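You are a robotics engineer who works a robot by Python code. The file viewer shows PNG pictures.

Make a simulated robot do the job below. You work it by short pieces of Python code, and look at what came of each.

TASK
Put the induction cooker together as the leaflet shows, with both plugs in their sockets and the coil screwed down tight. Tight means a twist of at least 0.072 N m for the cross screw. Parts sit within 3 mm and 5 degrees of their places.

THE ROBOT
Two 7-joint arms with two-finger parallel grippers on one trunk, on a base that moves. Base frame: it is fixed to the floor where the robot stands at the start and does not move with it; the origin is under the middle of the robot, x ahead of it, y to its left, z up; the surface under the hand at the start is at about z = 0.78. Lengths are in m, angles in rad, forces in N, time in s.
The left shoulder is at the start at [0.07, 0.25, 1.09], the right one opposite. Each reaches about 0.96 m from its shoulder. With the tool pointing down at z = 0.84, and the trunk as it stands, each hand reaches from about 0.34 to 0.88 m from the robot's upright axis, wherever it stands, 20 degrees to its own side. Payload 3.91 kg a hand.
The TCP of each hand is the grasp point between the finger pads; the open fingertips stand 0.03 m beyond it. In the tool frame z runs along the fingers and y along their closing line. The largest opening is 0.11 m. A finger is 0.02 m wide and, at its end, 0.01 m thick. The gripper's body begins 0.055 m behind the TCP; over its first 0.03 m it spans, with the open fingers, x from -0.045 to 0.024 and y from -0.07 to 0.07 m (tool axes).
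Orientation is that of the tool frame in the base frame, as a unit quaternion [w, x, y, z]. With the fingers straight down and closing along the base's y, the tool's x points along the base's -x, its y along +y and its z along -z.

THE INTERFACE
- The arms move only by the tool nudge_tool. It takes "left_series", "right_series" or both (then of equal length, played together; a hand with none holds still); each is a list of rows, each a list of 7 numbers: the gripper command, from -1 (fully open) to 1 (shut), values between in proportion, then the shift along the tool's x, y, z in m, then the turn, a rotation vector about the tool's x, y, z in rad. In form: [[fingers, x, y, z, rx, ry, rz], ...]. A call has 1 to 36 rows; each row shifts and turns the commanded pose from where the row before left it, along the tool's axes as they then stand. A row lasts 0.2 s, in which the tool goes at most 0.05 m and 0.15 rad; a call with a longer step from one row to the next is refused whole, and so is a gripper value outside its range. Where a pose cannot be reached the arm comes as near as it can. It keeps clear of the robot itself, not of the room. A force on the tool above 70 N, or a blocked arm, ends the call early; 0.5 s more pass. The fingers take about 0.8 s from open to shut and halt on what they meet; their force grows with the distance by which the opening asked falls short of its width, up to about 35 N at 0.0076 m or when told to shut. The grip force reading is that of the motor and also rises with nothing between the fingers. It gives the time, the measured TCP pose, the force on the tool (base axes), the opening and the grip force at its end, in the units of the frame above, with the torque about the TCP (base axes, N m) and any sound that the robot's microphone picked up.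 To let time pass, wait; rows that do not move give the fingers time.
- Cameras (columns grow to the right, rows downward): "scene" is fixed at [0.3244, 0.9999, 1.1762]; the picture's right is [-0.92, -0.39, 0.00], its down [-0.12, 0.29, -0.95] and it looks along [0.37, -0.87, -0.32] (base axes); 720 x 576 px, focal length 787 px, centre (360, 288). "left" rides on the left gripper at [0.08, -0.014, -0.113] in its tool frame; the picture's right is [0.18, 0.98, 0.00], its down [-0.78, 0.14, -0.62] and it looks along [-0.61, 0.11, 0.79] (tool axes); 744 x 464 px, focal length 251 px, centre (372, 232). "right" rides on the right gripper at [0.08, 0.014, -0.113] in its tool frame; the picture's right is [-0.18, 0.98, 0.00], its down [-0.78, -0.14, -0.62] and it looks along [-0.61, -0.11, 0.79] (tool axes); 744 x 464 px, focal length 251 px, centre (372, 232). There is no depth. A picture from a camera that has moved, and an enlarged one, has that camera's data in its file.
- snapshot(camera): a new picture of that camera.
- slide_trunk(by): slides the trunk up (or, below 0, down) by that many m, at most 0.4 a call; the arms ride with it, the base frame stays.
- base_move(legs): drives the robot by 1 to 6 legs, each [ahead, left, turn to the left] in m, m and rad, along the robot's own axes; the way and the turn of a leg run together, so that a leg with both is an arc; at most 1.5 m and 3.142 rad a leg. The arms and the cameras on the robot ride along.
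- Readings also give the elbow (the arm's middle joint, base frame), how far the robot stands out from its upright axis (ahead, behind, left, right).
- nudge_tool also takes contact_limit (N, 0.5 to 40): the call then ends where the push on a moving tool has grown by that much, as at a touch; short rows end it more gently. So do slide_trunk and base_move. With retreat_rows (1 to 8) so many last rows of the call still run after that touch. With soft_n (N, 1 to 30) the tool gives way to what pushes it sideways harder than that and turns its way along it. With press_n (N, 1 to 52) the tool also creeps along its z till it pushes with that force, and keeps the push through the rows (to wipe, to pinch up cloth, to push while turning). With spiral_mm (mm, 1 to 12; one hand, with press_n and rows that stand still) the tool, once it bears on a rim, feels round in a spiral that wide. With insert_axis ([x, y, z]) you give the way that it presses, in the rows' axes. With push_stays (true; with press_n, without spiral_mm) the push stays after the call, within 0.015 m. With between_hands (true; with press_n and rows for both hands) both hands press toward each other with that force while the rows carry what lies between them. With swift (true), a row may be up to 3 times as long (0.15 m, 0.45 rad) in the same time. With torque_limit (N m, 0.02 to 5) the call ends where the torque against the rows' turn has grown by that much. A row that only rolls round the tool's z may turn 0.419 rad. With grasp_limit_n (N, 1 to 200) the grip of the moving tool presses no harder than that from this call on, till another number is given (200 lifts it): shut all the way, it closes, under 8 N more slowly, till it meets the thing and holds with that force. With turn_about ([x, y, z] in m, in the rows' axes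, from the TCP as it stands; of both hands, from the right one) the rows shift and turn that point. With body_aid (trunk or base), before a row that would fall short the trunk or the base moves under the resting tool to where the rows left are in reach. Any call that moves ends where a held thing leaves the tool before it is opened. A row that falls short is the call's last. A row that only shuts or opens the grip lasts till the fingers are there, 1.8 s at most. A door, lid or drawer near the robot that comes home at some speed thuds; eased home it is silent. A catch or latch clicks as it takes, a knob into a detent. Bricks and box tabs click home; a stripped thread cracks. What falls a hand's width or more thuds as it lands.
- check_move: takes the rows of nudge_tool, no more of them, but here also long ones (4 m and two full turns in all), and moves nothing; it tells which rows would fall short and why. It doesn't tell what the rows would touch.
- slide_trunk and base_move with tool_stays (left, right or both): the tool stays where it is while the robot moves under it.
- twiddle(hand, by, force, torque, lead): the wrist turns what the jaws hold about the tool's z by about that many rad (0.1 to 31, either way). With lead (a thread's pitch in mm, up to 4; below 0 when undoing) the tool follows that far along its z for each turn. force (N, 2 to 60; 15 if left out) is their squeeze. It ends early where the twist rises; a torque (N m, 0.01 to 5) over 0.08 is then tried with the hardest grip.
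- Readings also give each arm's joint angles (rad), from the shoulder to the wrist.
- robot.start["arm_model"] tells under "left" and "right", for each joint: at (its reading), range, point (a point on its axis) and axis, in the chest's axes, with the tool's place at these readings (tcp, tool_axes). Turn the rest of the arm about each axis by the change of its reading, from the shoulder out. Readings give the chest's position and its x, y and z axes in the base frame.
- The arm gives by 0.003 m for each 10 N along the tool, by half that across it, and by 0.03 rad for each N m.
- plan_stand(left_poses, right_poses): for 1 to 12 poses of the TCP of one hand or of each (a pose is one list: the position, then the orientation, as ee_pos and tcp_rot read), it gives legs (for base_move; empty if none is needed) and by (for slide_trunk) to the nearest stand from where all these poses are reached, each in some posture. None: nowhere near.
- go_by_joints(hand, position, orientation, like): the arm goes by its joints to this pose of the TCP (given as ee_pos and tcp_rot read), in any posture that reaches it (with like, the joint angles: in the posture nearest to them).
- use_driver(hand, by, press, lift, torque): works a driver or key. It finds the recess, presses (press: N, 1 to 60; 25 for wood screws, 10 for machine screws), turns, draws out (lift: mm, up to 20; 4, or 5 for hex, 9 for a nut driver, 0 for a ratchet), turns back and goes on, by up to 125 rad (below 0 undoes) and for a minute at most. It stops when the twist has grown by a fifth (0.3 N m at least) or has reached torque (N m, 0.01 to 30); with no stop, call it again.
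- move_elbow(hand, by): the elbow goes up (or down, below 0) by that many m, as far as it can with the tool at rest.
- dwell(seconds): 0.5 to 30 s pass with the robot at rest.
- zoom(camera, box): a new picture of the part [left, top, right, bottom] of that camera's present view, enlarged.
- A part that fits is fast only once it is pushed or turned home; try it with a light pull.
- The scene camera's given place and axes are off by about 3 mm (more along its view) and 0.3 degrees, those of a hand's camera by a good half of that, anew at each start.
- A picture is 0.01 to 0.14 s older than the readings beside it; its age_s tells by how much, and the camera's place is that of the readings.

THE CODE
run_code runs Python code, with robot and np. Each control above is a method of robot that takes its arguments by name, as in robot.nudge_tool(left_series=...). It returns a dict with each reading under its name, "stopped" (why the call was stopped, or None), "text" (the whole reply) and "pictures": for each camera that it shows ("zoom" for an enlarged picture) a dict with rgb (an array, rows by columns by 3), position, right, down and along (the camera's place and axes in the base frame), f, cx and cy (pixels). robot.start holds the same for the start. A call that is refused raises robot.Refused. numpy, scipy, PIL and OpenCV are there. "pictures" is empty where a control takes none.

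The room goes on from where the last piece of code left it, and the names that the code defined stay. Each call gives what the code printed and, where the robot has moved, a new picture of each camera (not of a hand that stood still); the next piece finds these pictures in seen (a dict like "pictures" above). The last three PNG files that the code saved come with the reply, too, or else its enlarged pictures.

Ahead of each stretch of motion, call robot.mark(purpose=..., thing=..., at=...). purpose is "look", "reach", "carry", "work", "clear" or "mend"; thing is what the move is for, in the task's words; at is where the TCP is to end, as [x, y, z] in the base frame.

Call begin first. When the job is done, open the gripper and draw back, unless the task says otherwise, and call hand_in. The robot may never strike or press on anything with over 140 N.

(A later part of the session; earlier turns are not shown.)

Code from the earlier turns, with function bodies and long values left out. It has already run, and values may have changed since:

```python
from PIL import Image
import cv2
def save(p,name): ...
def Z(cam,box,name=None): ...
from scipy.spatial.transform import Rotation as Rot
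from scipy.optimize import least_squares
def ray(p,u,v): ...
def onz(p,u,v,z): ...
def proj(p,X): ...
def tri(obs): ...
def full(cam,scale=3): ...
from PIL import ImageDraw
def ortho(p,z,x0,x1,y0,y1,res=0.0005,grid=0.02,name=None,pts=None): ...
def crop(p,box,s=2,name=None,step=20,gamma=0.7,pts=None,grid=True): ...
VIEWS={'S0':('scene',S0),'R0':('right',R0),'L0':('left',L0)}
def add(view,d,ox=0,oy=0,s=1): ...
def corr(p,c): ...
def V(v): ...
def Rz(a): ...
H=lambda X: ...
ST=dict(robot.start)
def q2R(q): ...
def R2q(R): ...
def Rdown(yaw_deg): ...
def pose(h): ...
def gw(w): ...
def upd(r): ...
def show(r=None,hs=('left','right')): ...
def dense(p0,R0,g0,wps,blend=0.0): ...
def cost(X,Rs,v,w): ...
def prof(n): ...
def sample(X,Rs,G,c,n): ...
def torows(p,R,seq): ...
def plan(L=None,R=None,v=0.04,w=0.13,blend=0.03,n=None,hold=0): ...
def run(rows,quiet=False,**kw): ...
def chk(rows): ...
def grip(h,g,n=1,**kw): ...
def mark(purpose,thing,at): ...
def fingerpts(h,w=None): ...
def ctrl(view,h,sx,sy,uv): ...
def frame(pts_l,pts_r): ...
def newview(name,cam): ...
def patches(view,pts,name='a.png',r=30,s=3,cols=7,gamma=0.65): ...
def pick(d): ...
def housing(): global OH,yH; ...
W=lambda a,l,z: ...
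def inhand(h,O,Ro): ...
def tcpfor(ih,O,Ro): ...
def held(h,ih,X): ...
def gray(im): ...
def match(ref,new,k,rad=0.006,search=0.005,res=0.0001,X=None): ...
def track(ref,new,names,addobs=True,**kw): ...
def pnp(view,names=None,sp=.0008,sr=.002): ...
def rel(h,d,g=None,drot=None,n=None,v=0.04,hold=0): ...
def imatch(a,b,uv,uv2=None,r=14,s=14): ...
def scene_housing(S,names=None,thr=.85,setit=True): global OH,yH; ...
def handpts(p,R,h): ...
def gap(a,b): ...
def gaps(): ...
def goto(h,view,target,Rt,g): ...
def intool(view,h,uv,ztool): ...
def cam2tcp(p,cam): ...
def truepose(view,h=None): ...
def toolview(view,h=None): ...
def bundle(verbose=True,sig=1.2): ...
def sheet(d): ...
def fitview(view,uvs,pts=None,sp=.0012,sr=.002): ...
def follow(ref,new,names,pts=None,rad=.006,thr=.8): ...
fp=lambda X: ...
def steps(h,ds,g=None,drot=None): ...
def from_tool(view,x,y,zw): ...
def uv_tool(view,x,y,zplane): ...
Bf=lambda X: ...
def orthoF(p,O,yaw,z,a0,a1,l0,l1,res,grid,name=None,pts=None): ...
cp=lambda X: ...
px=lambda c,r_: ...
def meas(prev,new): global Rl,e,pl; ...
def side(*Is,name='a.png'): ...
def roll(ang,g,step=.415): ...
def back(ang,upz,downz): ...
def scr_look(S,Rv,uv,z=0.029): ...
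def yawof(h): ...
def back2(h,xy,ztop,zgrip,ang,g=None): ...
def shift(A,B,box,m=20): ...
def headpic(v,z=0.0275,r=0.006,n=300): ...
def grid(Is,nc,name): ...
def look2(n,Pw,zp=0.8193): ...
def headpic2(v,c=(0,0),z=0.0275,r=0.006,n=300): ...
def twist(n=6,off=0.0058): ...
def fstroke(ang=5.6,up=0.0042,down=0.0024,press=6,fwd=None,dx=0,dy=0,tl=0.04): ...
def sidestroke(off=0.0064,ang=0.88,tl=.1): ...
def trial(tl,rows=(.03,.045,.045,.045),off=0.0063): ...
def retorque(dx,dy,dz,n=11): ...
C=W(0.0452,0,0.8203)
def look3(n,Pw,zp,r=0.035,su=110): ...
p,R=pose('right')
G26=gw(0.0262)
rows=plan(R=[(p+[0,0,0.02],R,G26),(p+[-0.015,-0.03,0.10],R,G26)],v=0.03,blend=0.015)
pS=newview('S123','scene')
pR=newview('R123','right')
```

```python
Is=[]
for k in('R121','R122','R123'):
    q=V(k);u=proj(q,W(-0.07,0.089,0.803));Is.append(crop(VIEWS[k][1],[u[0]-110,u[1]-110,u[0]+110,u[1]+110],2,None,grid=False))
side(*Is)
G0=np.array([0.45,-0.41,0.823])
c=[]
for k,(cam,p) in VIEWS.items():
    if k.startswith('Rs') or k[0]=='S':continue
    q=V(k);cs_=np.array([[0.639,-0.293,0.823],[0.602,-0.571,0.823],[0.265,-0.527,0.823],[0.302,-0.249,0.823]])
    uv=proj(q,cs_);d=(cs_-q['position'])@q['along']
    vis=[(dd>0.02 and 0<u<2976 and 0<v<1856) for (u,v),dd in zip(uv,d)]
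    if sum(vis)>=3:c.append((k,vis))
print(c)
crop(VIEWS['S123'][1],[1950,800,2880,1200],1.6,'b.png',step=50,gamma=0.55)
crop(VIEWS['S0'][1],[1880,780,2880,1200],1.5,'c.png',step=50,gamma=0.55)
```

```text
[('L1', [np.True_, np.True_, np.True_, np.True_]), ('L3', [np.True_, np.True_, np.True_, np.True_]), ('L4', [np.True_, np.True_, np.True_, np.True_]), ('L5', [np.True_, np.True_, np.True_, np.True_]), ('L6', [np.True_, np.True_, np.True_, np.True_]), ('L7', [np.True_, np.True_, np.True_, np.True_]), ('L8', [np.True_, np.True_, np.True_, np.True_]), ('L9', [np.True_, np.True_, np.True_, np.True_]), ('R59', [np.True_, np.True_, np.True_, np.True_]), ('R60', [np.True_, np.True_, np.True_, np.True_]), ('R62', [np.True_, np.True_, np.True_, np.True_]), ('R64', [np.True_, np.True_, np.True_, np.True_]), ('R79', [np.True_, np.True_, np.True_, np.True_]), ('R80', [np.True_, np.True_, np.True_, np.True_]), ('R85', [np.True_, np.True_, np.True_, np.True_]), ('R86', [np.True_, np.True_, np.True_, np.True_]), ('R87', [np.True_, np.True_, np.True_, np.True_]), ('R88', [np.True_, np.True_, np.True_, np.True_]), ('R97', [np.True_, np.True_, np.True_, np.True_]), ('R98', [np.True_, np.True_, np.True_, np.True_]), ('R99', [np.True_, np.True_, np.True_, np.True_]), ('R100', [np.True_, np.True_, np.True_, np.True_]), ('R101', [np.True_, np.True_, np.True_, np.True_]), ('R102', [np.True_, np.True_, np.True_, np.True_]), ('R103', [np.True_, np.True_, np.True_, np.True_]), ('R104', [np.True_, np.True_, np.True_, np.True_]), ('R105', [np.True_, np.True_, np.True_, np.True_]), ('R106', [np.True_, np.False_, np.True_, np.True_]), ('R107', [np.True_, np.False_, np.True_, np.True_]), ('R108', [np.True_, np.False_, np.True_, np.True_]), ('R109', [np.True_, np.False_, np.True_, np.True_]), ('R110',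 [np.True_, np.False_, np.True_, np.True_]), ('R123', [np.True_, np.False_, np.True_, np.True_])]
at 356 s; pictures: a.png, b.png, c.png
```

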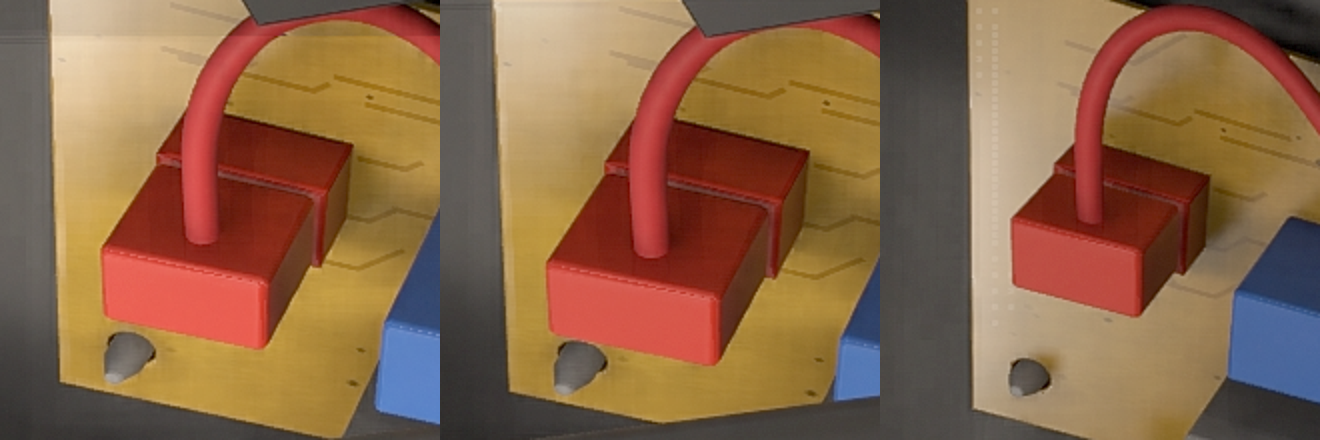

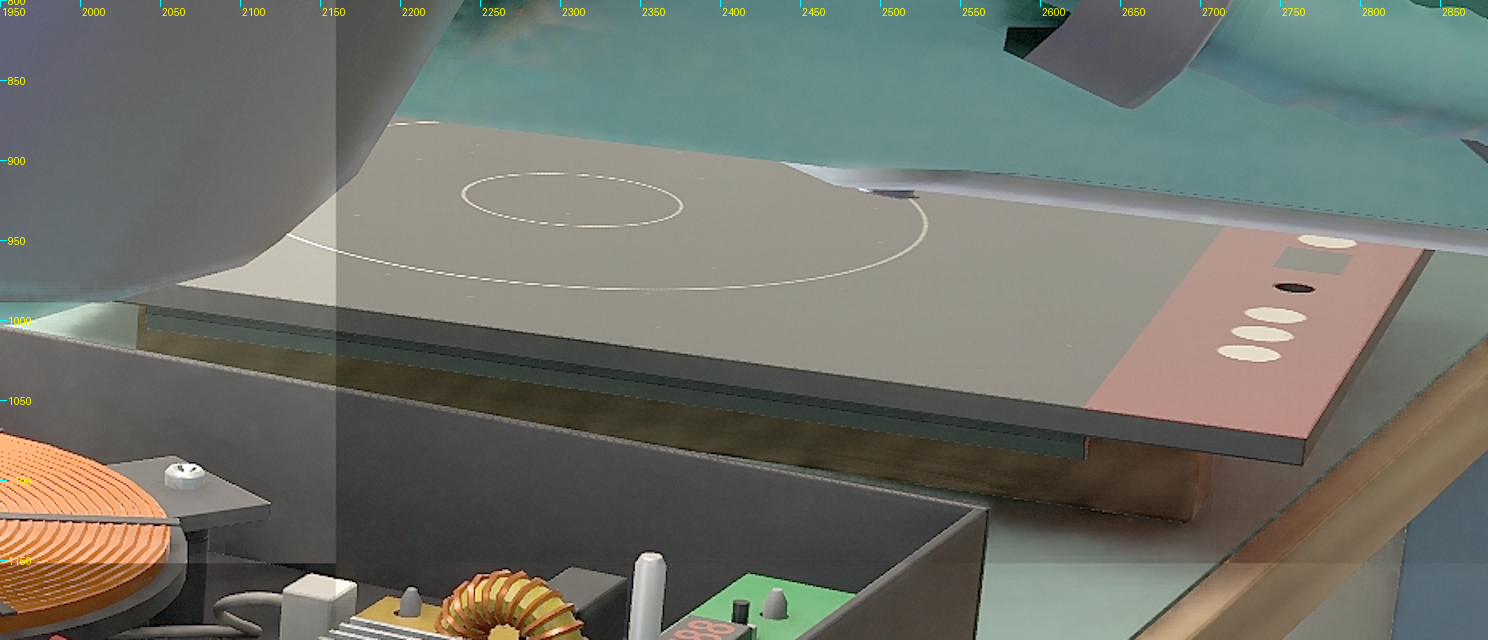

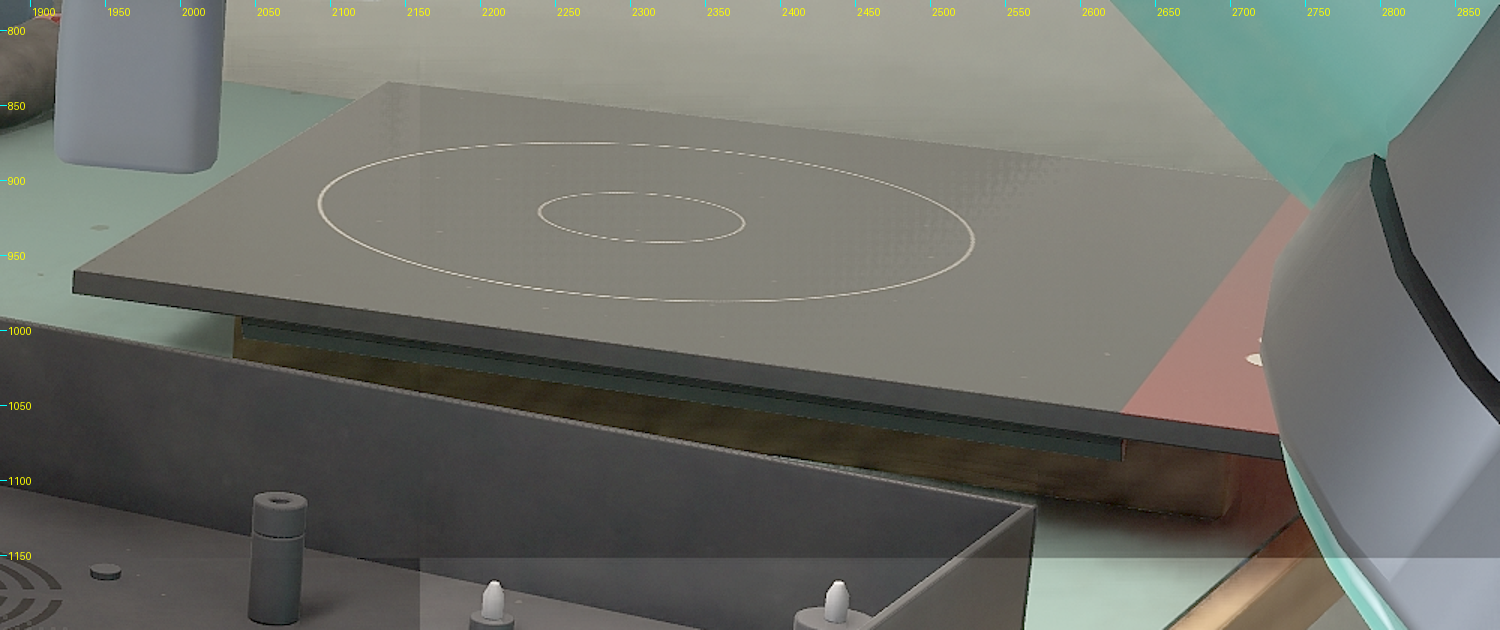

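```python
cs_={'BL':[0.639,-0.293,0.823],'BR':[0.602,-0.571,0.823],'FR':[0.265,-0.527,0.823],'FL':[0.302,-0.249,0.823]}
Is=[]
for k in('R0','R123','R109','R112','R57','R63','L3','L9','R14'):
    q=V(k)
    for n,P in cs_.items():
        P=np.array(P);u=proj(q,P)
        if (P-q['position'])@q['along']>0.02 and 20<u[0]<2956 and 20<u[1]<1836:
            I=crop(VIEWS[k][1],[u[0]-60,u[1]-60,u[0]+60,u[1]+60],2,None,step=40,pts=[u],gamma=.55).resize((240,240));ImageDraw.Draw(I).text((150,225),k+' '+n,fill=(0,255,0));Is.append(I)
print(len(Is));grid(Is,6,'a.png')
```

```text
22
at 356 s; pictures: a.png
```

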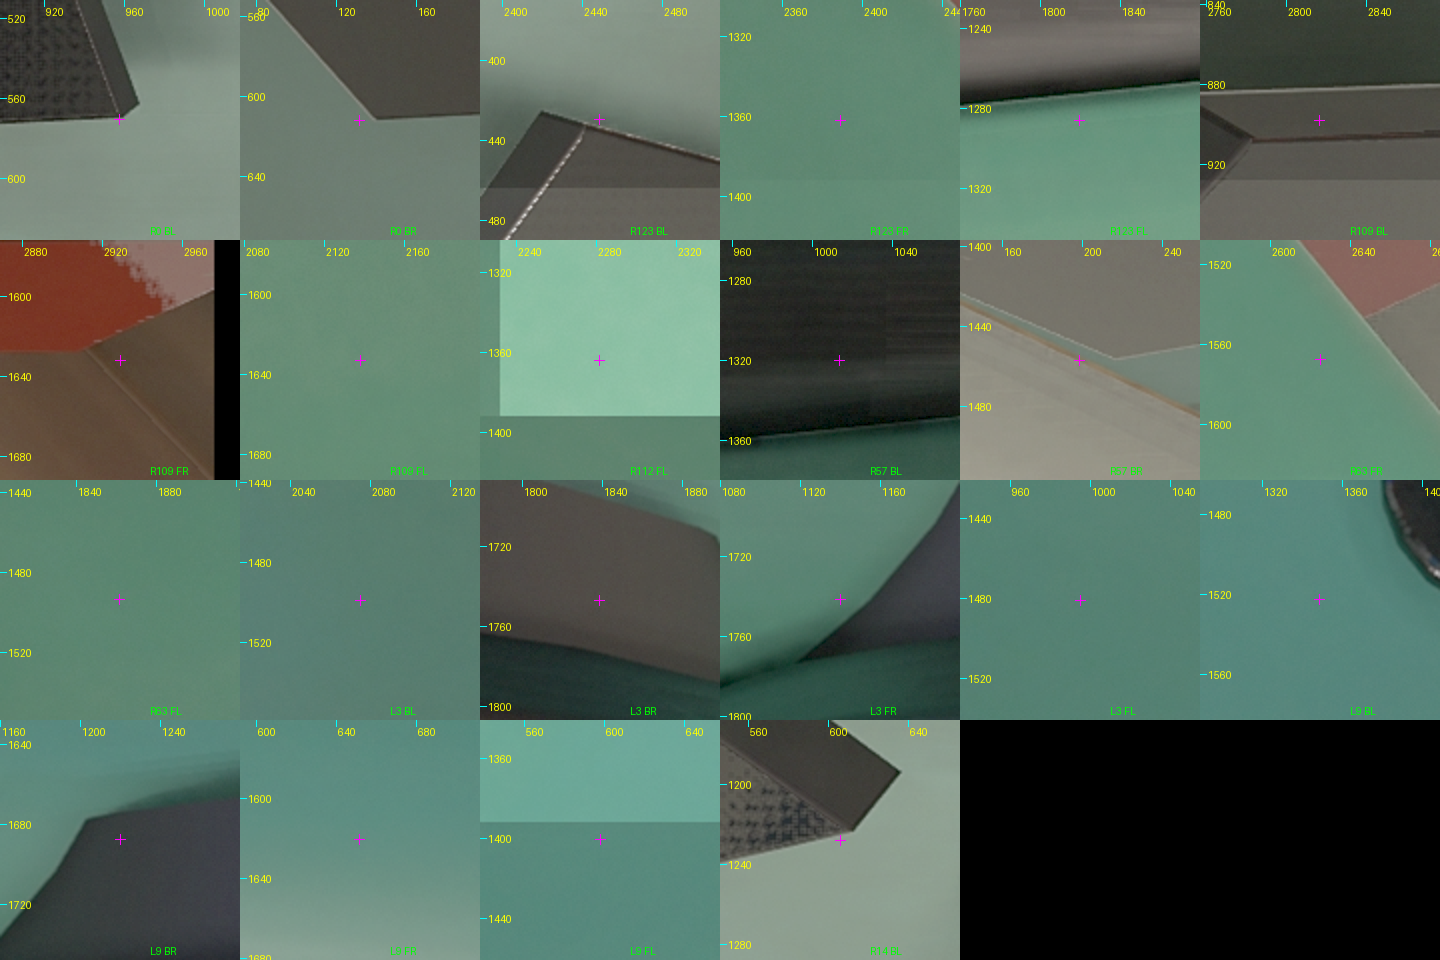

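```python
obs=[('S0',(1,1,0),(1929,960)),('S0',(1,-1,0),(2139,834)),('S123',(-1,1,0),(2766,1074)),('S123',(-1,1,1),(2763,1090)),('S0',(1,1,1),(1929,975)),
('R0',(1,1,0),(957.5,568.5)),('R0',(1,1,1),(967.5,561.5)),('R0',(1,-1,0),(140,611)),('R123',(1,1,0),(2441.5,432)),('R123',(1,1,1),(2419.5,425)),
('R109',(1,1,0),(2783,908)),('R109',(-1,-1,0),(2911,1626)),('R57',(1,-1,0),(216,1456)),('R14',(1,1,0),(611,1223)),('R14',(1,1,1),(636,1194))]
def gpt(x,s):return np.array([x[0],x[1],x[3]-s[2]*x[6]])+Rz(x[2])@np.array([s[0]*x[4]/2,s[1]*x[5]/2,0])
def f(x):return np.concatenate([(proj(V(k),gpt(x,s))-np.array(uv))*(1 if k[0]=='S' else 0.4) for k,s,uv in obs])
s=least_squares(f,[0.45,-0.41,-0.13,0.823,0.34,0.28,0.007],x_scale=.001,loss='soft_l1',f_scale=1.0);print(s.x,np.degrees(s.x[2]));print(np.round(s.fun.reshape(-1,2),1))
GX=s.x.copy()
def Gl(P):return Rz(GX[2]).T@(np.array(P)-np.array([GX[0],GX[1],0]))
print('hole',Gl(onz(V('S123'),2759,979.5,GX[3])),Gl(onz(V('S123'),2746.5,979,GX[3])),Gl(onz(V('S123'),2771.5,980,GX[3])))
print('hole far/near',Gl(onz(V('S123'),2759,976.3,GX[3])),Gl(onz(V('S123'),2759,982.8,GX[3])))
for z in(0.808,0.81):print('lip ends',z,Gl(onz(V('S0'),2042,1004,z)),Gl(onz(V('S0'),2627,1087,z)))
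print('block',Gl(onz(V('S123'),2693,1125,0.78)),Gl(onz(V('S123'),2706,1108,0.78)))
print(robot.start['arm_model']['left'])
```

```text
[ 0.4519 -0.4073 -0.1324  0.8219  0.3395  0.2777  0.0066] -7.5868348470568066
[[ 0.3 -0.5]
 [-0.5  0.1]
 [-0.3 -0.3]
 [ 0.4  0.1]
 [-0.3 -0.9]
 [ 1.3 -0.3]
 [ 0.7 -0.2]
 [ 1.5 -1. ]
 [-0.9 -0.5]
 [-0.7 -0.2]
 [ 7.6 -4.2]
 [ 0.5  1.1]
 [-2.7 -2. ]
 [-0.  -0.9]
 [-0.7 -0.7]]
hole [-0.1456 -0.0014  0.8219] [-0.141   0.0003  0.8219] [-0.1503 -0.0031  0.8219]
hole far/near [-0.1448 -0.0067  0.8219] [-0.1465  0.0041  0.8219]
lip ends 0.808 [0.1192 0.1351 0.808 ] [-0.1201  0.1356  0.808 ]
lip ends 0.81 [0.1169 0.1418 0.81  ] [-0.1212  0.1423  0.81  ]
block [-0.1385  0.0817  0.78  ] [-0.139   0.0555  0.78  ]
{'at': [1.50412, 1.13394, -1.01857, 2.07502, 1.79472, -2.01027, 0.98314], 'range': [[-1.15192, 2.96706], [-0.40143, 2.56563], [-2.56563, 2.56563], [0.03491, 2.51327], [-2.86234, 2.86234], [-2.00713, 2.00713], [-3.00197, 3.00197]], 'point': [[0.0657, 0.1734, 0.0008], [0.0657, 0.249, 0.0008], [0.1164, 0.3577, -0.0023], [0.2506, 0.6042, 0.0], [0.3249, 0.5274, 0.0548], [0.4504, 0.3378, 0.1625], [0.4508, 0.3379, 0.1075]], 'axis': [[0.0, -1.0, -0.0009], [0.0628, -0.0009, 0.998], [-0.4222, -0.9061, 0.0257], [0.4209, -0.2211, -0.8798], [-0.4989, 0.7536, -0.428], [-0.8321, -0.5545, -0.0063], [-0.0068, -0.0011, 1.0]], 'slides': [False, False, False, False, False, False, False], 'tcp': [0.4517, 0.338, -0.0275], 'tool_axes': [[-1.0, -0.0002, -0.0068], [-0.0002, 1.0, 0.0011], [0.0068, 0.0011, -1.0]]}
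at 356 s; pictures: none, as the robot has not moved
```

```python
Image.fromarray(VIEWS['R112'][1]['rgb']).resize((1488,928)).save('a.png')
Image.fromarray(VIEWS['R63'][1]['rgb']).resize((1488,928)).save('b.png')
pL=newview('L123','left')
Image.fromarray(pL['rgb']).resize((1488,928)).save('c.png')
```

```text
at 356 s; pictures: a.png, b.png, c.png
```

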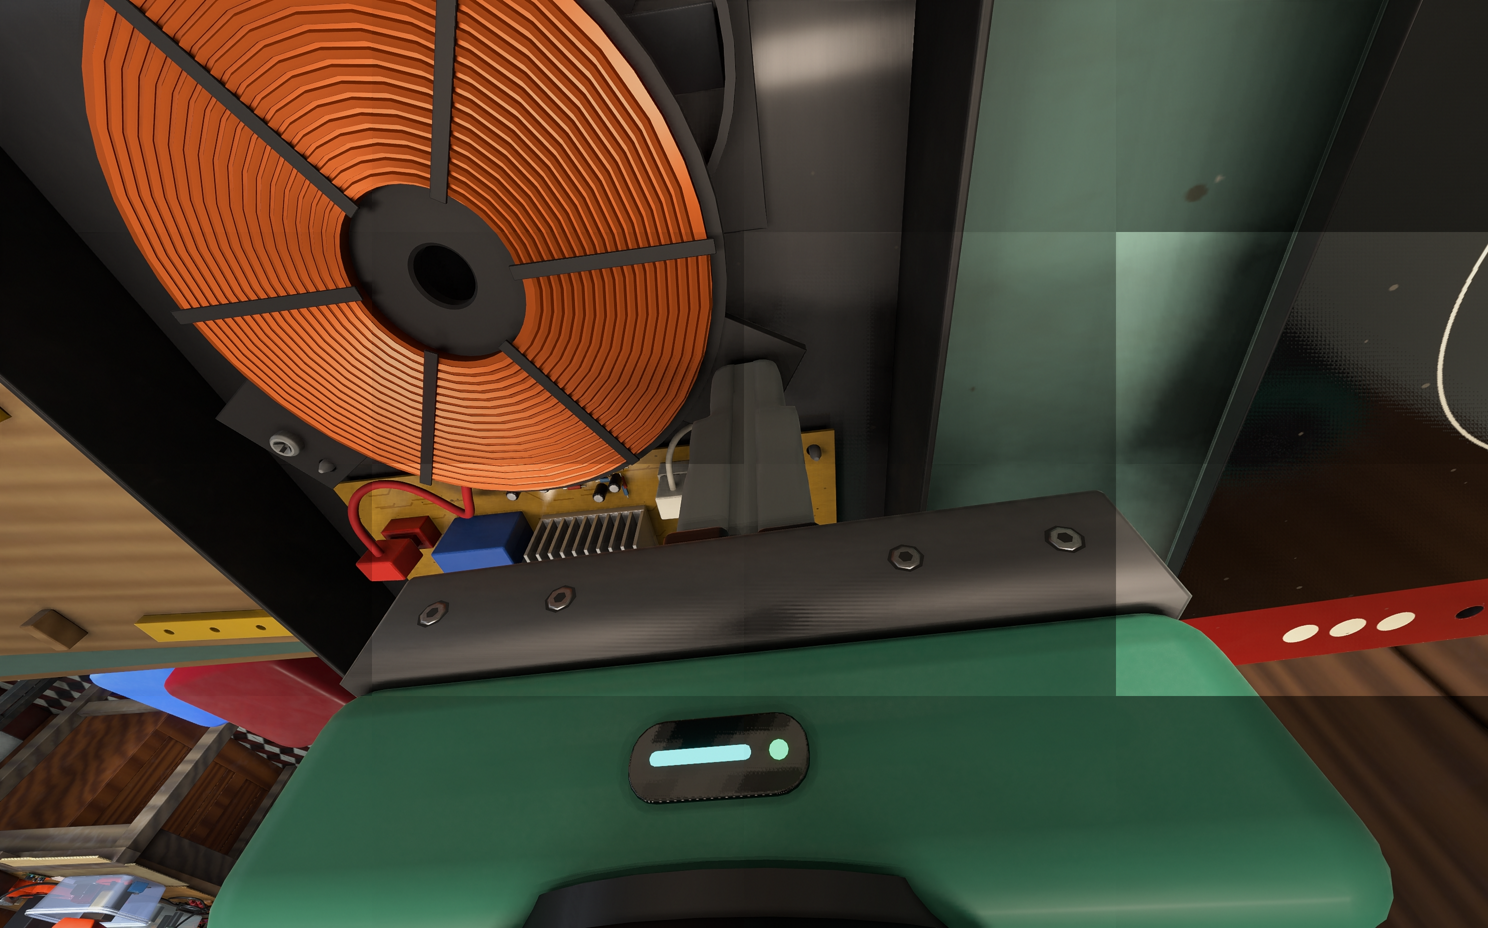

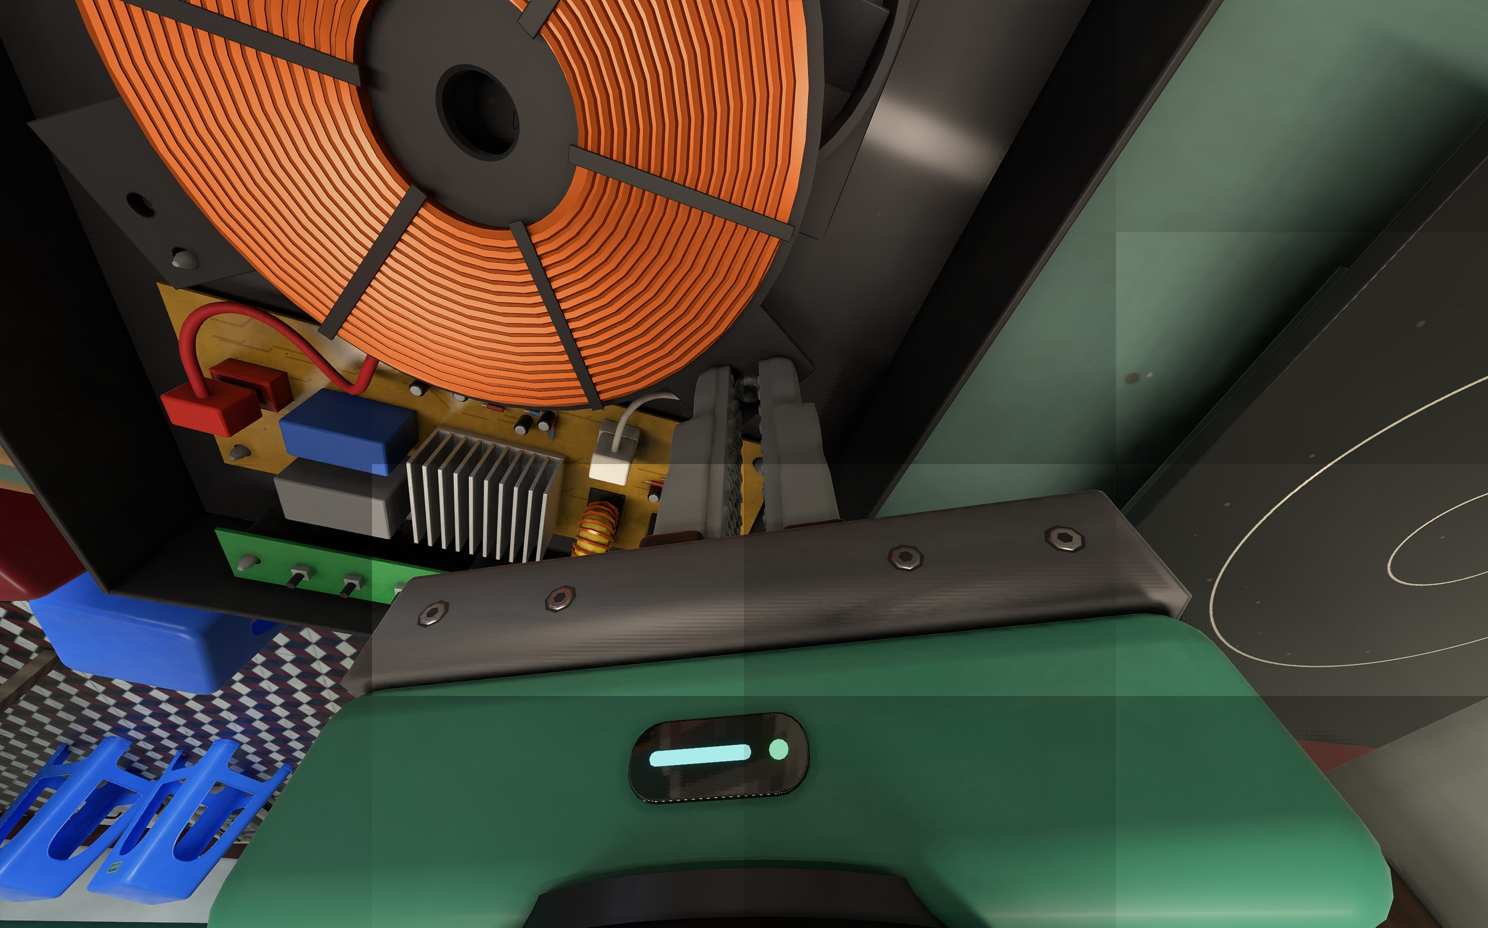

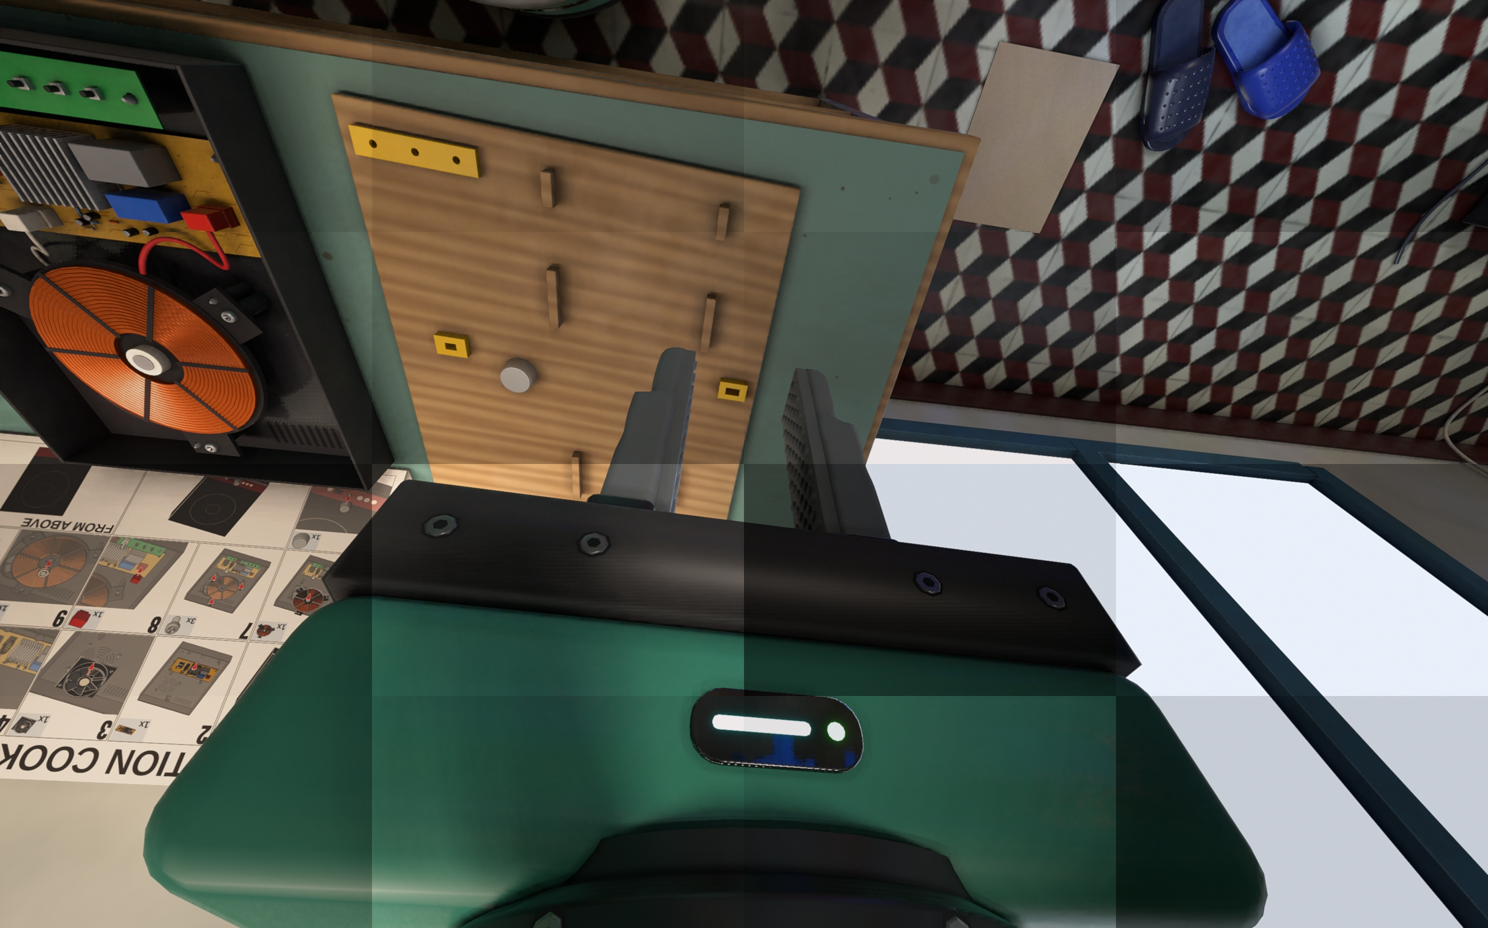

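```python
yT=np.radians(-14.7)
Is=[]
for k in('R0','R123','R57','R109'):
    I=orthoF(V(k),[0,0],yT,0.78,0.2,1.1,-0.8,-0.2,0.0016,0.1);ImageDraw.Draw(I).text((200,540),k,fill=(0,255,0));Is.append(I)
side(*Is)
crop(VIEWS['S123'][1],[2300,1300,2880,2304],1,'b.png',step=50,gamma=.5)
Is=[]
for k in('R0','R38','R57','R14','R109','R85','L1','L3'):
    I=Image.fromarray((255*(VIEWS[k][1]['rgb'][::5,::5]/255.)**.6).astype(np.uint8));ImageDraw.Draw(I).text((5,5),k,fill=(0,255,0));Is.append(I)
grid(Is,3,'c.png')
```

```text
at 356 s; pictures: a.png, b.png, c.png
```

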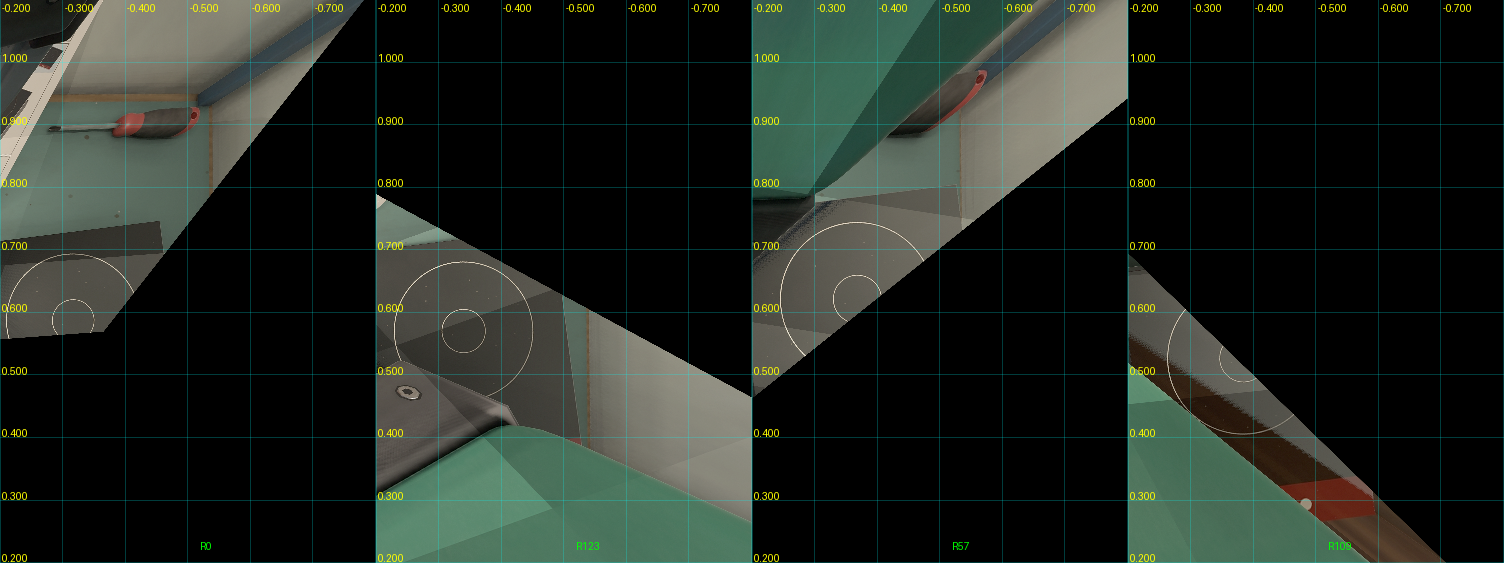

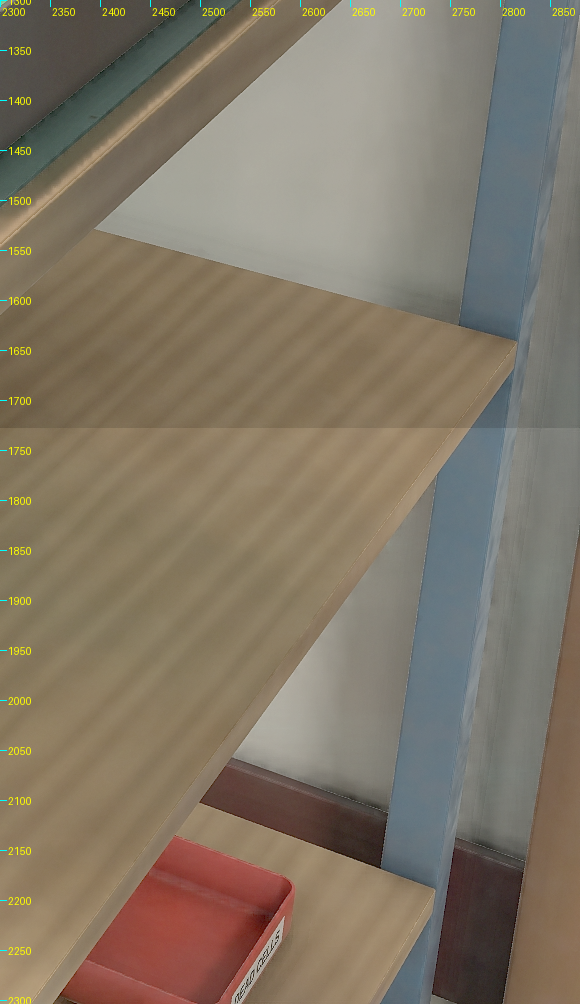

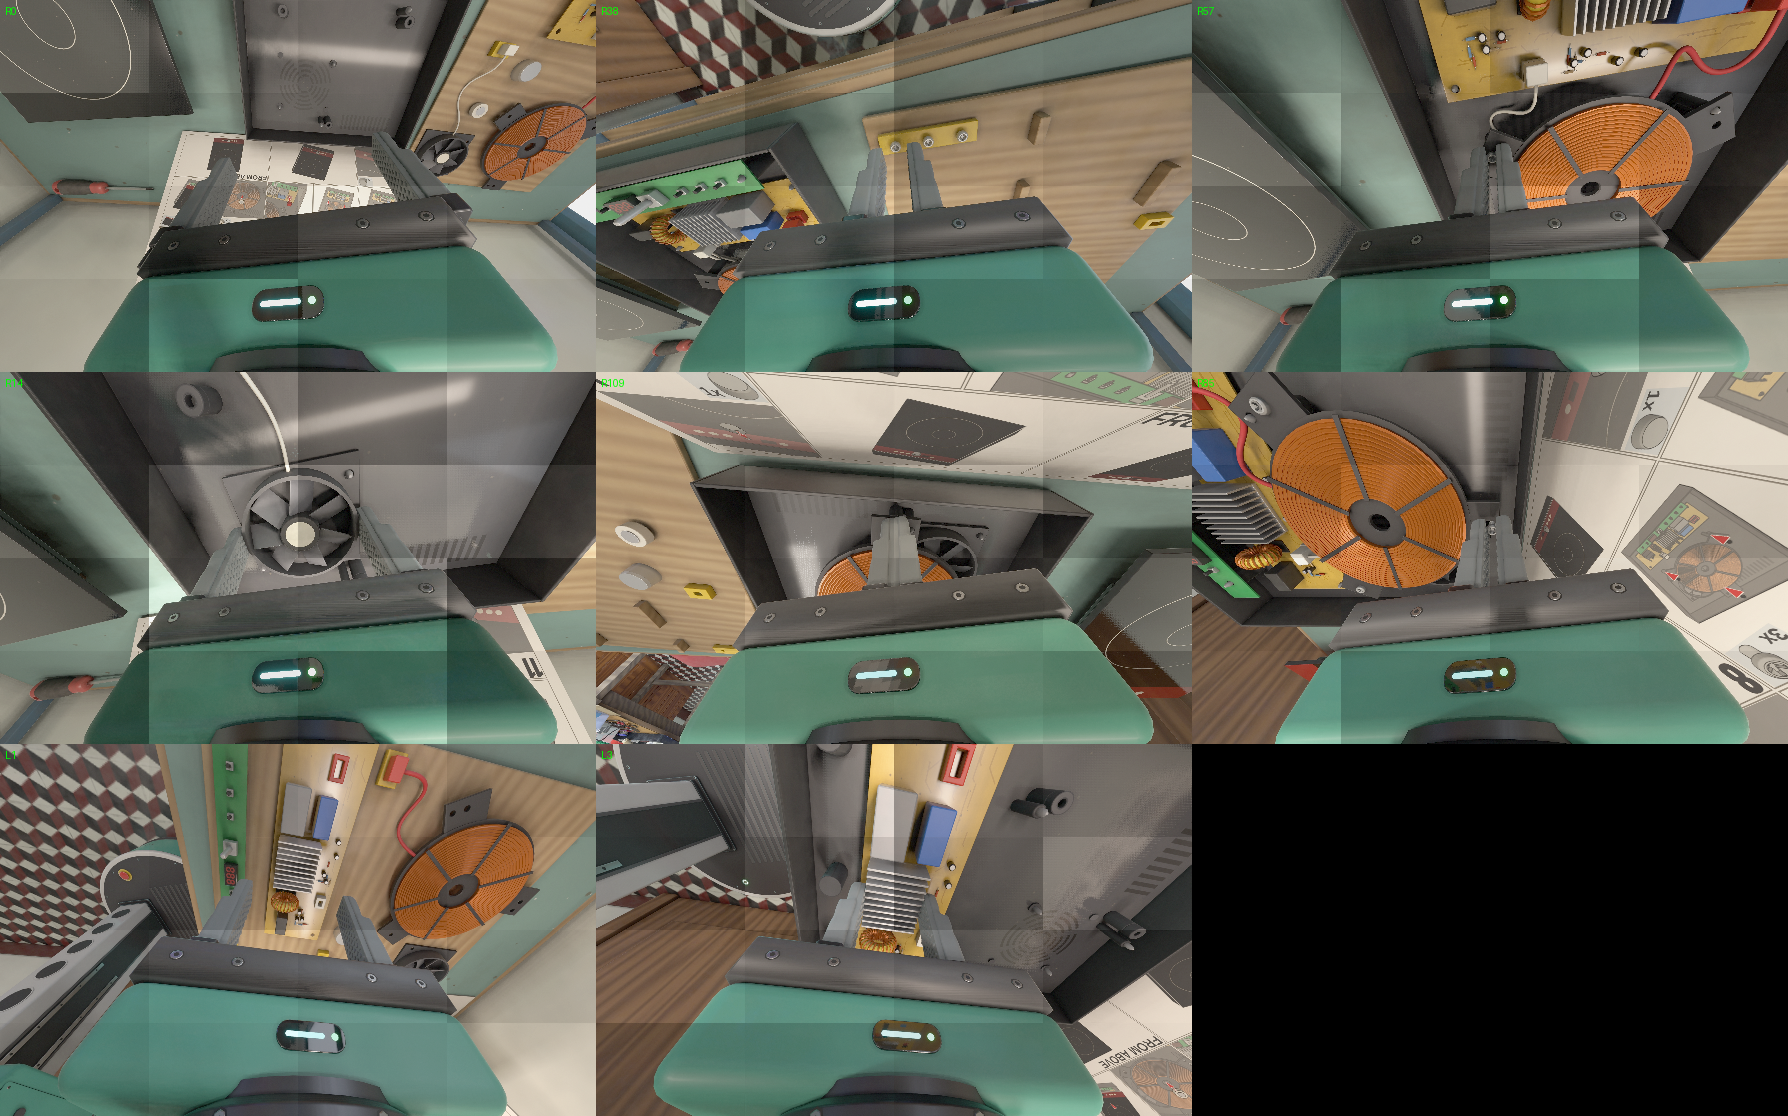

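```python
TT=lambda P:Rz(yT).T@np.array(P)
print('skirting foot',TT(onz(V('S123'),2735,2296,0)),'top z=.08/.1',TT(onz(V('S123'),2815,2160,0.08)),TT(onz(V('S123'),2530,2060,0.08)))
Is=[]
for k in('L3','L1','R38','L8'):
    I=orthoF(V(k),[0,0],yT,0.0,-0.9,0.5,-1.1,0.1,0.003,0.1);ImageDraw.Draw(I).text((200,440),k,fill=(0,255,0));Is.append(I)
side(*Is)
AM=robot.start['arm_model']
def fk(h,q,chest=None,axes=None):
    m=AM[h];T=np.eye(4);pts=[]
    for i in range(7):
        ax=np.array(m['axis'][i]);ax/=np.linalg.norm(ax);pt=np.array(m['point'][i])
        pts.append(T[:3,:3]@pt+T[:3,3])
        Ri=Rot.from_rotvec(ax*(q[i]-m['at'][i])).as_matrix();Ti=np.eye(4);Ti[:3,:3]=Ri;Ti[:3,3]=pt-Ri@pt;T=T@Ti
    P=T[:3,:3]@np.array(m['tcp'])+T[:3,3];R=T[:3,:3]@np.array(m['tool_axes']).T
    c=np.array(ST['chest position']) if chest is None else chest;A=np.array(ST['chest axes']).T if axes is None else axes
    return c+A@P,A@R,np.array([c+A@x for x in pts])
for h in('left','right'):
    P,R,pts=fk(h,ST[h+'_joint angles']);print(h,P,pose(h)[0],np.degrees(Rot.from_matrix(R@pose(h)[1].T).magnitude()),pts[3],ST[h+'_elbow']);print(AM[h]['range'])
```

```text
skirting foot [ 0.3806 -0.5565  0.    ] top z=.08/.1 [ 0.3574 -0.5919  0.08  ] [ 0.5168 -0.5895  0.08  ]
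left [0.5541 0.4563 1.1014] [0.5572 0.4567 1.0978] 0.2956147559816016 [0.3853 0.7662 1.1747] [0.3861, 0.7696, 1.1724]
[[-1.15192, 2.96706], [-0.40143, 2.56563], [-2.56563, 2.56563], [0.03491, 2.51327], [-2.86234, 2.86234], [-2.00713, 2.00713], [-3.00197, 3.00197]]
right [ 0.5869 -0.0867  0.9592] [ 0.5907 -0.0853  0.9561] 0.3479786185795696 [ 0.381  -0.3836  1.0612] [0.3799, -0.3831, 1.0612]
[[-1.15192, 2.96706], [-0.40143, 2.56563], [-2.56563, 2.56563], [0.03491, 2.51327], [-2.86234, 2.86234], [-2.00713, 2.00713], [-3.00197, 3.00197]]
at 356 s; pictures: a.png
```

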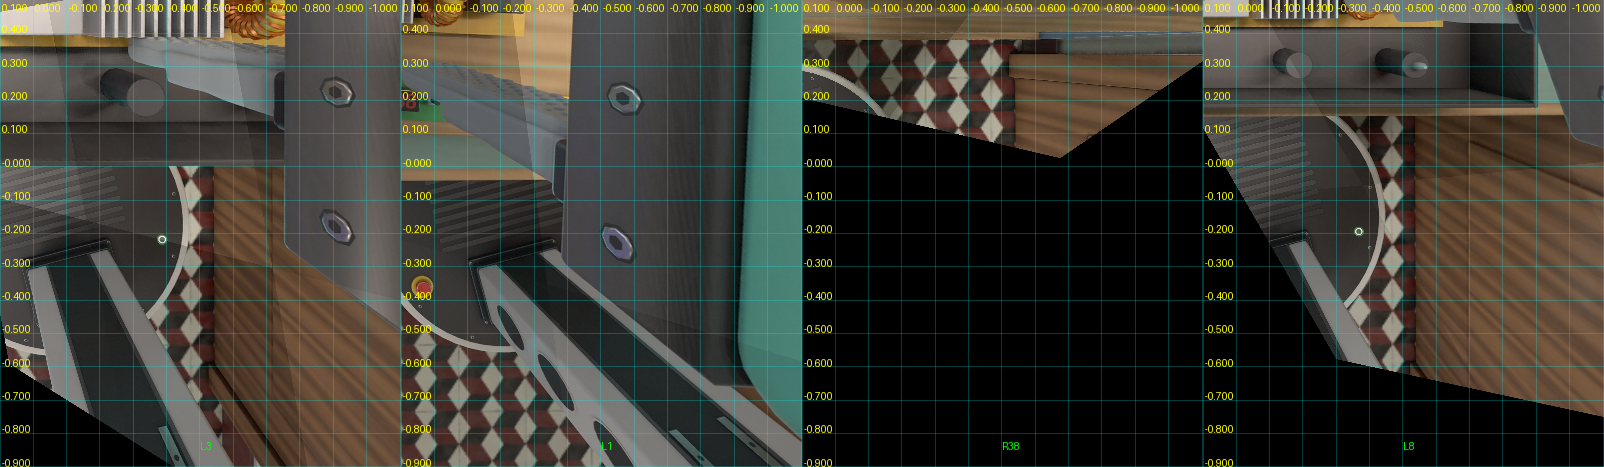

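```python
print(robot.start['right_elbow'],TT(robot.start['right_elbow']),robot.start['left_elbow'],robot.start['stands out'])
LO,HI=np.array(AM['left']['range']).T
def frame(b,dz=0):
    A=Rz(b[2]);return np.array([b[0],b[1],0])+A@np.array([0.0024,0.002,0])+[0,0,1.0905+dz],A
def swivel(h,pts):
    s,e,w=pts[1],pts[3],pts[5];u=(w-s)/np.linalg.norm(w-s);d=e-s-u*((e-s)@u)
    out=np.cross([0,0,1],u)*(1 if h=='left' else -1);out/=np.linalg.norm(out);up=np.cross(u,out)*(1 if h=='left' else -1)
    return np.arctan2(d@up,d@out)
def ik(h,P,R,b,psi,dz=0,q0=None):
    c,A=frame(b,dz);best=None
    for q7 in([q0[6]] if q0 is not None else(-2.3,0,2.3)):
        x0=np.array(q0 if q0 is not None else [1.4,0.8,-1.3,1.9,1.7*(1 if h=='left' else -1),-1.7*(1 if h=='left' else -1),q7])
        def f(q):
            p,r,pts=fk(h,q,c,A);return np.r_[p-P,0.2*Rot.from_matrix(r@R.T).as_rotvec(),0.05*(swivel(h,pts)-psi)]
        s=least_squares(f,np.clip(x0,LO+1e-3,HI-1e-3),bounds=(LO,HI))
        if best is None or s.cost<best.cost-1e-9:best=s
    return best.x,np.sqrt(2*best.cost),fk(h,best.x,c,A)[2]
for h in('left','right'):print(h,np.degrees(swivel(h,fk(h,ST[h+'_joint angles'])[2])))
lg=Rz(GX[2])@np.array([0,1,0]);Gc=np.array([GX[0],GX[1],0.844]);gy=np.degrees(GX[2])
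for b in[(0.088,0.197,np.radians(-22)),(0.088,0.197,np.radians(-30)),(0.088,0.197,np.radians(-38)),(0.06,0.12,np.radians(-25))]:
    print('base',b[:2],np.degrees(b[2]))
    for nm,h,P,yw in[('pickL out','left',Gc+0.15*lg,gy-90),('placeL out','left',W(0,0.15,0.86),-104.4),('pickL in','left',Gc+0.15*lg,gy+90),('placeL in','left',W(0,0.15,0.86),75.6),('pickR in','right',Gc-0.15*lg,gy-90),('placeR in','right',W(0,-0.15,0.86),-104.4)]:
        for psi in(0,):
            q,e,pts=ik(h,P,Rdown(yw),b,np.radians(psi));print('  ',nm,psi,np.round(q,2),'err %.4f'%e,'elbow',np.round(pts[3],2),'lT %.2f'%TT(pts[3])[1])
```

```text
[0.4395, -0.4056, 1.1112] [ 0.528  -0.2808  1.1112] [0.2537, 0.6042, 1.0882] [0.695, 0.29, 0.688, 0.487]
left -5.969042474294382
right -11.572814727036786
base (0.088, 0.197) -22.0
   pickL out 0 [ 1.49 -0.4  -1.64  0.95  1.53 -1.5   0.04] err 0.0000 elbow [0.51 0.11 1.06] lT 0.24
   placeL out 0 [ 1.5   0.61 -1.6   1.95  1.49 -1.53 -0.1 ] err 0.0000 elbow [0.64 0.47 1.07] lT 0.62
   pickL in 0 [ 1.5  -0.37 -1.65  1.03  1.52 -1.47 -3.  ] err 0.0146 elbow [0.52 0.12 1.07] lT 0.24
   placeL in 0 [ 1.47  0.61 -1.57  1.93  1.5  -1.54  3.  ] err 0.0067 elbow [0.64 0.48 1.06] lT 0.62
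   pickR in 0 [ 1.37  1.19 -1.45  1.36 -1.63  1.5  -1.65] err 0.0000 elbow [ 0.08 -0.46  1.06] lT -0.42
   placeR in 0 [ 1.49  0.77 -1.59  1.88 -1.64  1.52 -0.59] err 0.0000 elbow [ 0.24 -0.42  1.07] lT -0.34
base (0.088, 0.197) -29.999999999999996
   pickL out 0 [ 1.49 -0.2  -1.63  1.13  1.52 -1.5   0.16] err 0.0000 elbow [0.56 0.1  1.06] lT 0.24
   placeL out 0 [ 1.49  0.8  -1.59  2.06  1.49 -1.53 -0.03] err 0.0000 elbow [0.66 0.47 1.07] lT 0.62
   pickL in 0 [ 1.49 -0.2  -1.63  1.13  1.52 -1.5  -2.98] err 0.0000 elbow [0.56 0.1  1.06] lT 0.24
   placeL in 0 [ 1.39  0.81 -1.47  2.04  1.48 -1.58  3.  ] err 0.0161 elbow [0.66 0.48 1.04] lT 0.63
   pickR in 0 [ 1.44  0.95 -1.52  1.23 -1.62  1.5  -1.68] err 0.0000 elbow [ 0.08 -0.45  1.06] lT -0.41
   placeR in 0 [ 1.51  0.57 -1.6   1.76 -1.63  1.52 -0.65] err 0.0000 elbow [ 0.22 -0.4   1.07] lT -0.33
base (0.088, 0.197) -38.0
   pickL out 0 [ 1.49 -0.01 -1.62  1.29  1.51 -1.5   0.27] err 0.0000 elbow [0.6  0.09 1.06] lT 0.24
   placeL out 0 [ 1.46  1.   -1.57  2.17  1.48 -1.53  0.01] err 0.0000 elbow [0.68 0.47 1.07] lT 0.62
   pickL in 0 [ 1.49 -0.01 -1.62  1.29  1.51 -1.5  -2.88] err 0.0000 elbow [0.6  0.09 1.06] lT 0.24
   placeL in 0 [ 1.61  0.97 -1.75  2.2   1.47 -1.46 -3.  ] err 0.0179 elbow [0.68 0.46 1.1 ] lT 0.61
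   pickR in 0 [ 1.47  0.71 -1.55  1.08 -1.62  1.5  -1.74] err 0.0000 elbow [ 0.09 -0.43  1.06] lT -0.39
   placeR in 0 [ 1.51  0.37 -1.6   1.62 -1.63  1.52 -0.73] err 0.0000 elbow [ 0.21 -0.37  1.07] lT -0.31
base (0.06, 0.12) -25.0
   pickL out 0 [ 1.49 -0.09 -1.63  1.34  1.51 -1.5   0.17] err 0.0000 elbow [0.56 0.1  1.06] lT 0.24
   placeL out 0 [ 1.48  0.89 -1.58  2.06  1.49 -1.53 -0.21] err 0.0000 elbow [0.6  0.47 1.07] lT 0.61
   pickL in 0 [ 1.49 -0.09 -1.63  1.34  1.51 -1.5  -2.97] err 0.0000 elbow [0.56 0.1  1.06] lT 0.24
   placeL in 0 [ 1.48  0.89 -1.58  2.06  1.49 -1.53  2.93] err 0.0000 elbow [0.6  0.48 1.07] lT 0.61
   pickR in 0 [ 1.42  1.06 -1.5   1.49 -1.64  1.5  -1.45] err 0.0000 elbow [ 0.06 -0.53  1.06] lT -0.50
   placeR in 0 [ 1.51  0.51 -1.6   1.79 -1.63  1.52 -0.48] err 0.0000 elbow [ 0.27 -0.45  1.07] lT -0.37
at 356 s; pictures: none, as the robot has not moved
```

```python
def doorpic(k,l=-0.54,res=0.004):
    q=V(k);aa=np.arange(0.5,-0.8,-res);zz=np.arange(1.3,0.0,-res);Aa,Zz=np.meshgrid(aa,zz)
    P=np.stack([Aa,np.full_like(Aa,l),Zz],-1)@Rz(yT).T
    d=(P-q['position'])@q['along'];uv=proj(q,P).astype(np.float32);uv[d<0.01]=-10
    im=cv2.remap(np.asarray(q['rgb']),uv[...,0],uv[...,1],cv2.INTER_LINEAR);ok=(uv[...,0]>0)&(uv[...,0]<q['rgb'].shape[1])&(uv[...,1]>0)&(uv[...,1]<q['rgb'].shape[0])
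    I=Image.fromarray((255*(im/255.)**.6).astype(np.uint8));d=ImageDraw.Draw(I);d.text((3,3),k,fill=(0,255,0));x,y=(0.5-0.2)/res,(1.3-1.03)/res;d.ellipse([x-12,y-12,x+12,y+12],outline=(255,0,255))
    return I,ok[int((1.3-0.95)/res),int(0.3/res)],zz[np.argmax(ok[:,int(0.3/res)])] if ok[:,int(0.3/res)].any() else 0
c=[(doorpic(k,res=0.02)[2],k) for k in VIEWS if k[0] in 'LR' and not k.startswith('Rs')]
c.sort(reverse=True);print([(round(float(z),2),k) for z,k in c[:40]])
ks=[k for z,k in c[:40:2]][:15]
grid([doorpic(k)[0] for k in ks],5,'a.png')
```

```text
[(0.94, 'R123'), (0.94, 'L8'), (0.92, 'L9'), (0.86, 'R63'), (0.86, 'R121'), (0.86, 'R111'), (0.84, 'R87'), (0.84, 'R86'), (0.84, 'R85'), (0.84, 'R82'), (0.84, 'R65'), (0.84, 'R61'), (0.84, 'R60'), (0.84, 'R59'), (0.84, 'R122'), (0.84, 'R116'), (0.84, 'R114'), (0.84, 'R110'), (0.84, 'R109'), (0.84, 'L7'), (0.84, 'L6'), (0.84, 'L5'), (0.84, 'L4'), (0.84, 'L3'), (0.84, 'L1'), (0.82, 'R99'), (0.82, 'R98'), (0.82, 'R97'), (0.82, 'R88'), (0.82, 'R81'), (0.82, 'R79'), (0.82, 'R64'), (0.82, 'R62'), (0.82, 'R119'), (0.82, 'R108'), (0.82, 'R107'), (0.82, 'R106'), (0.82, 'R105'), (0.82, 'R103'), (0.82, 'R102')]
at 356 s; pictures: a.png
```

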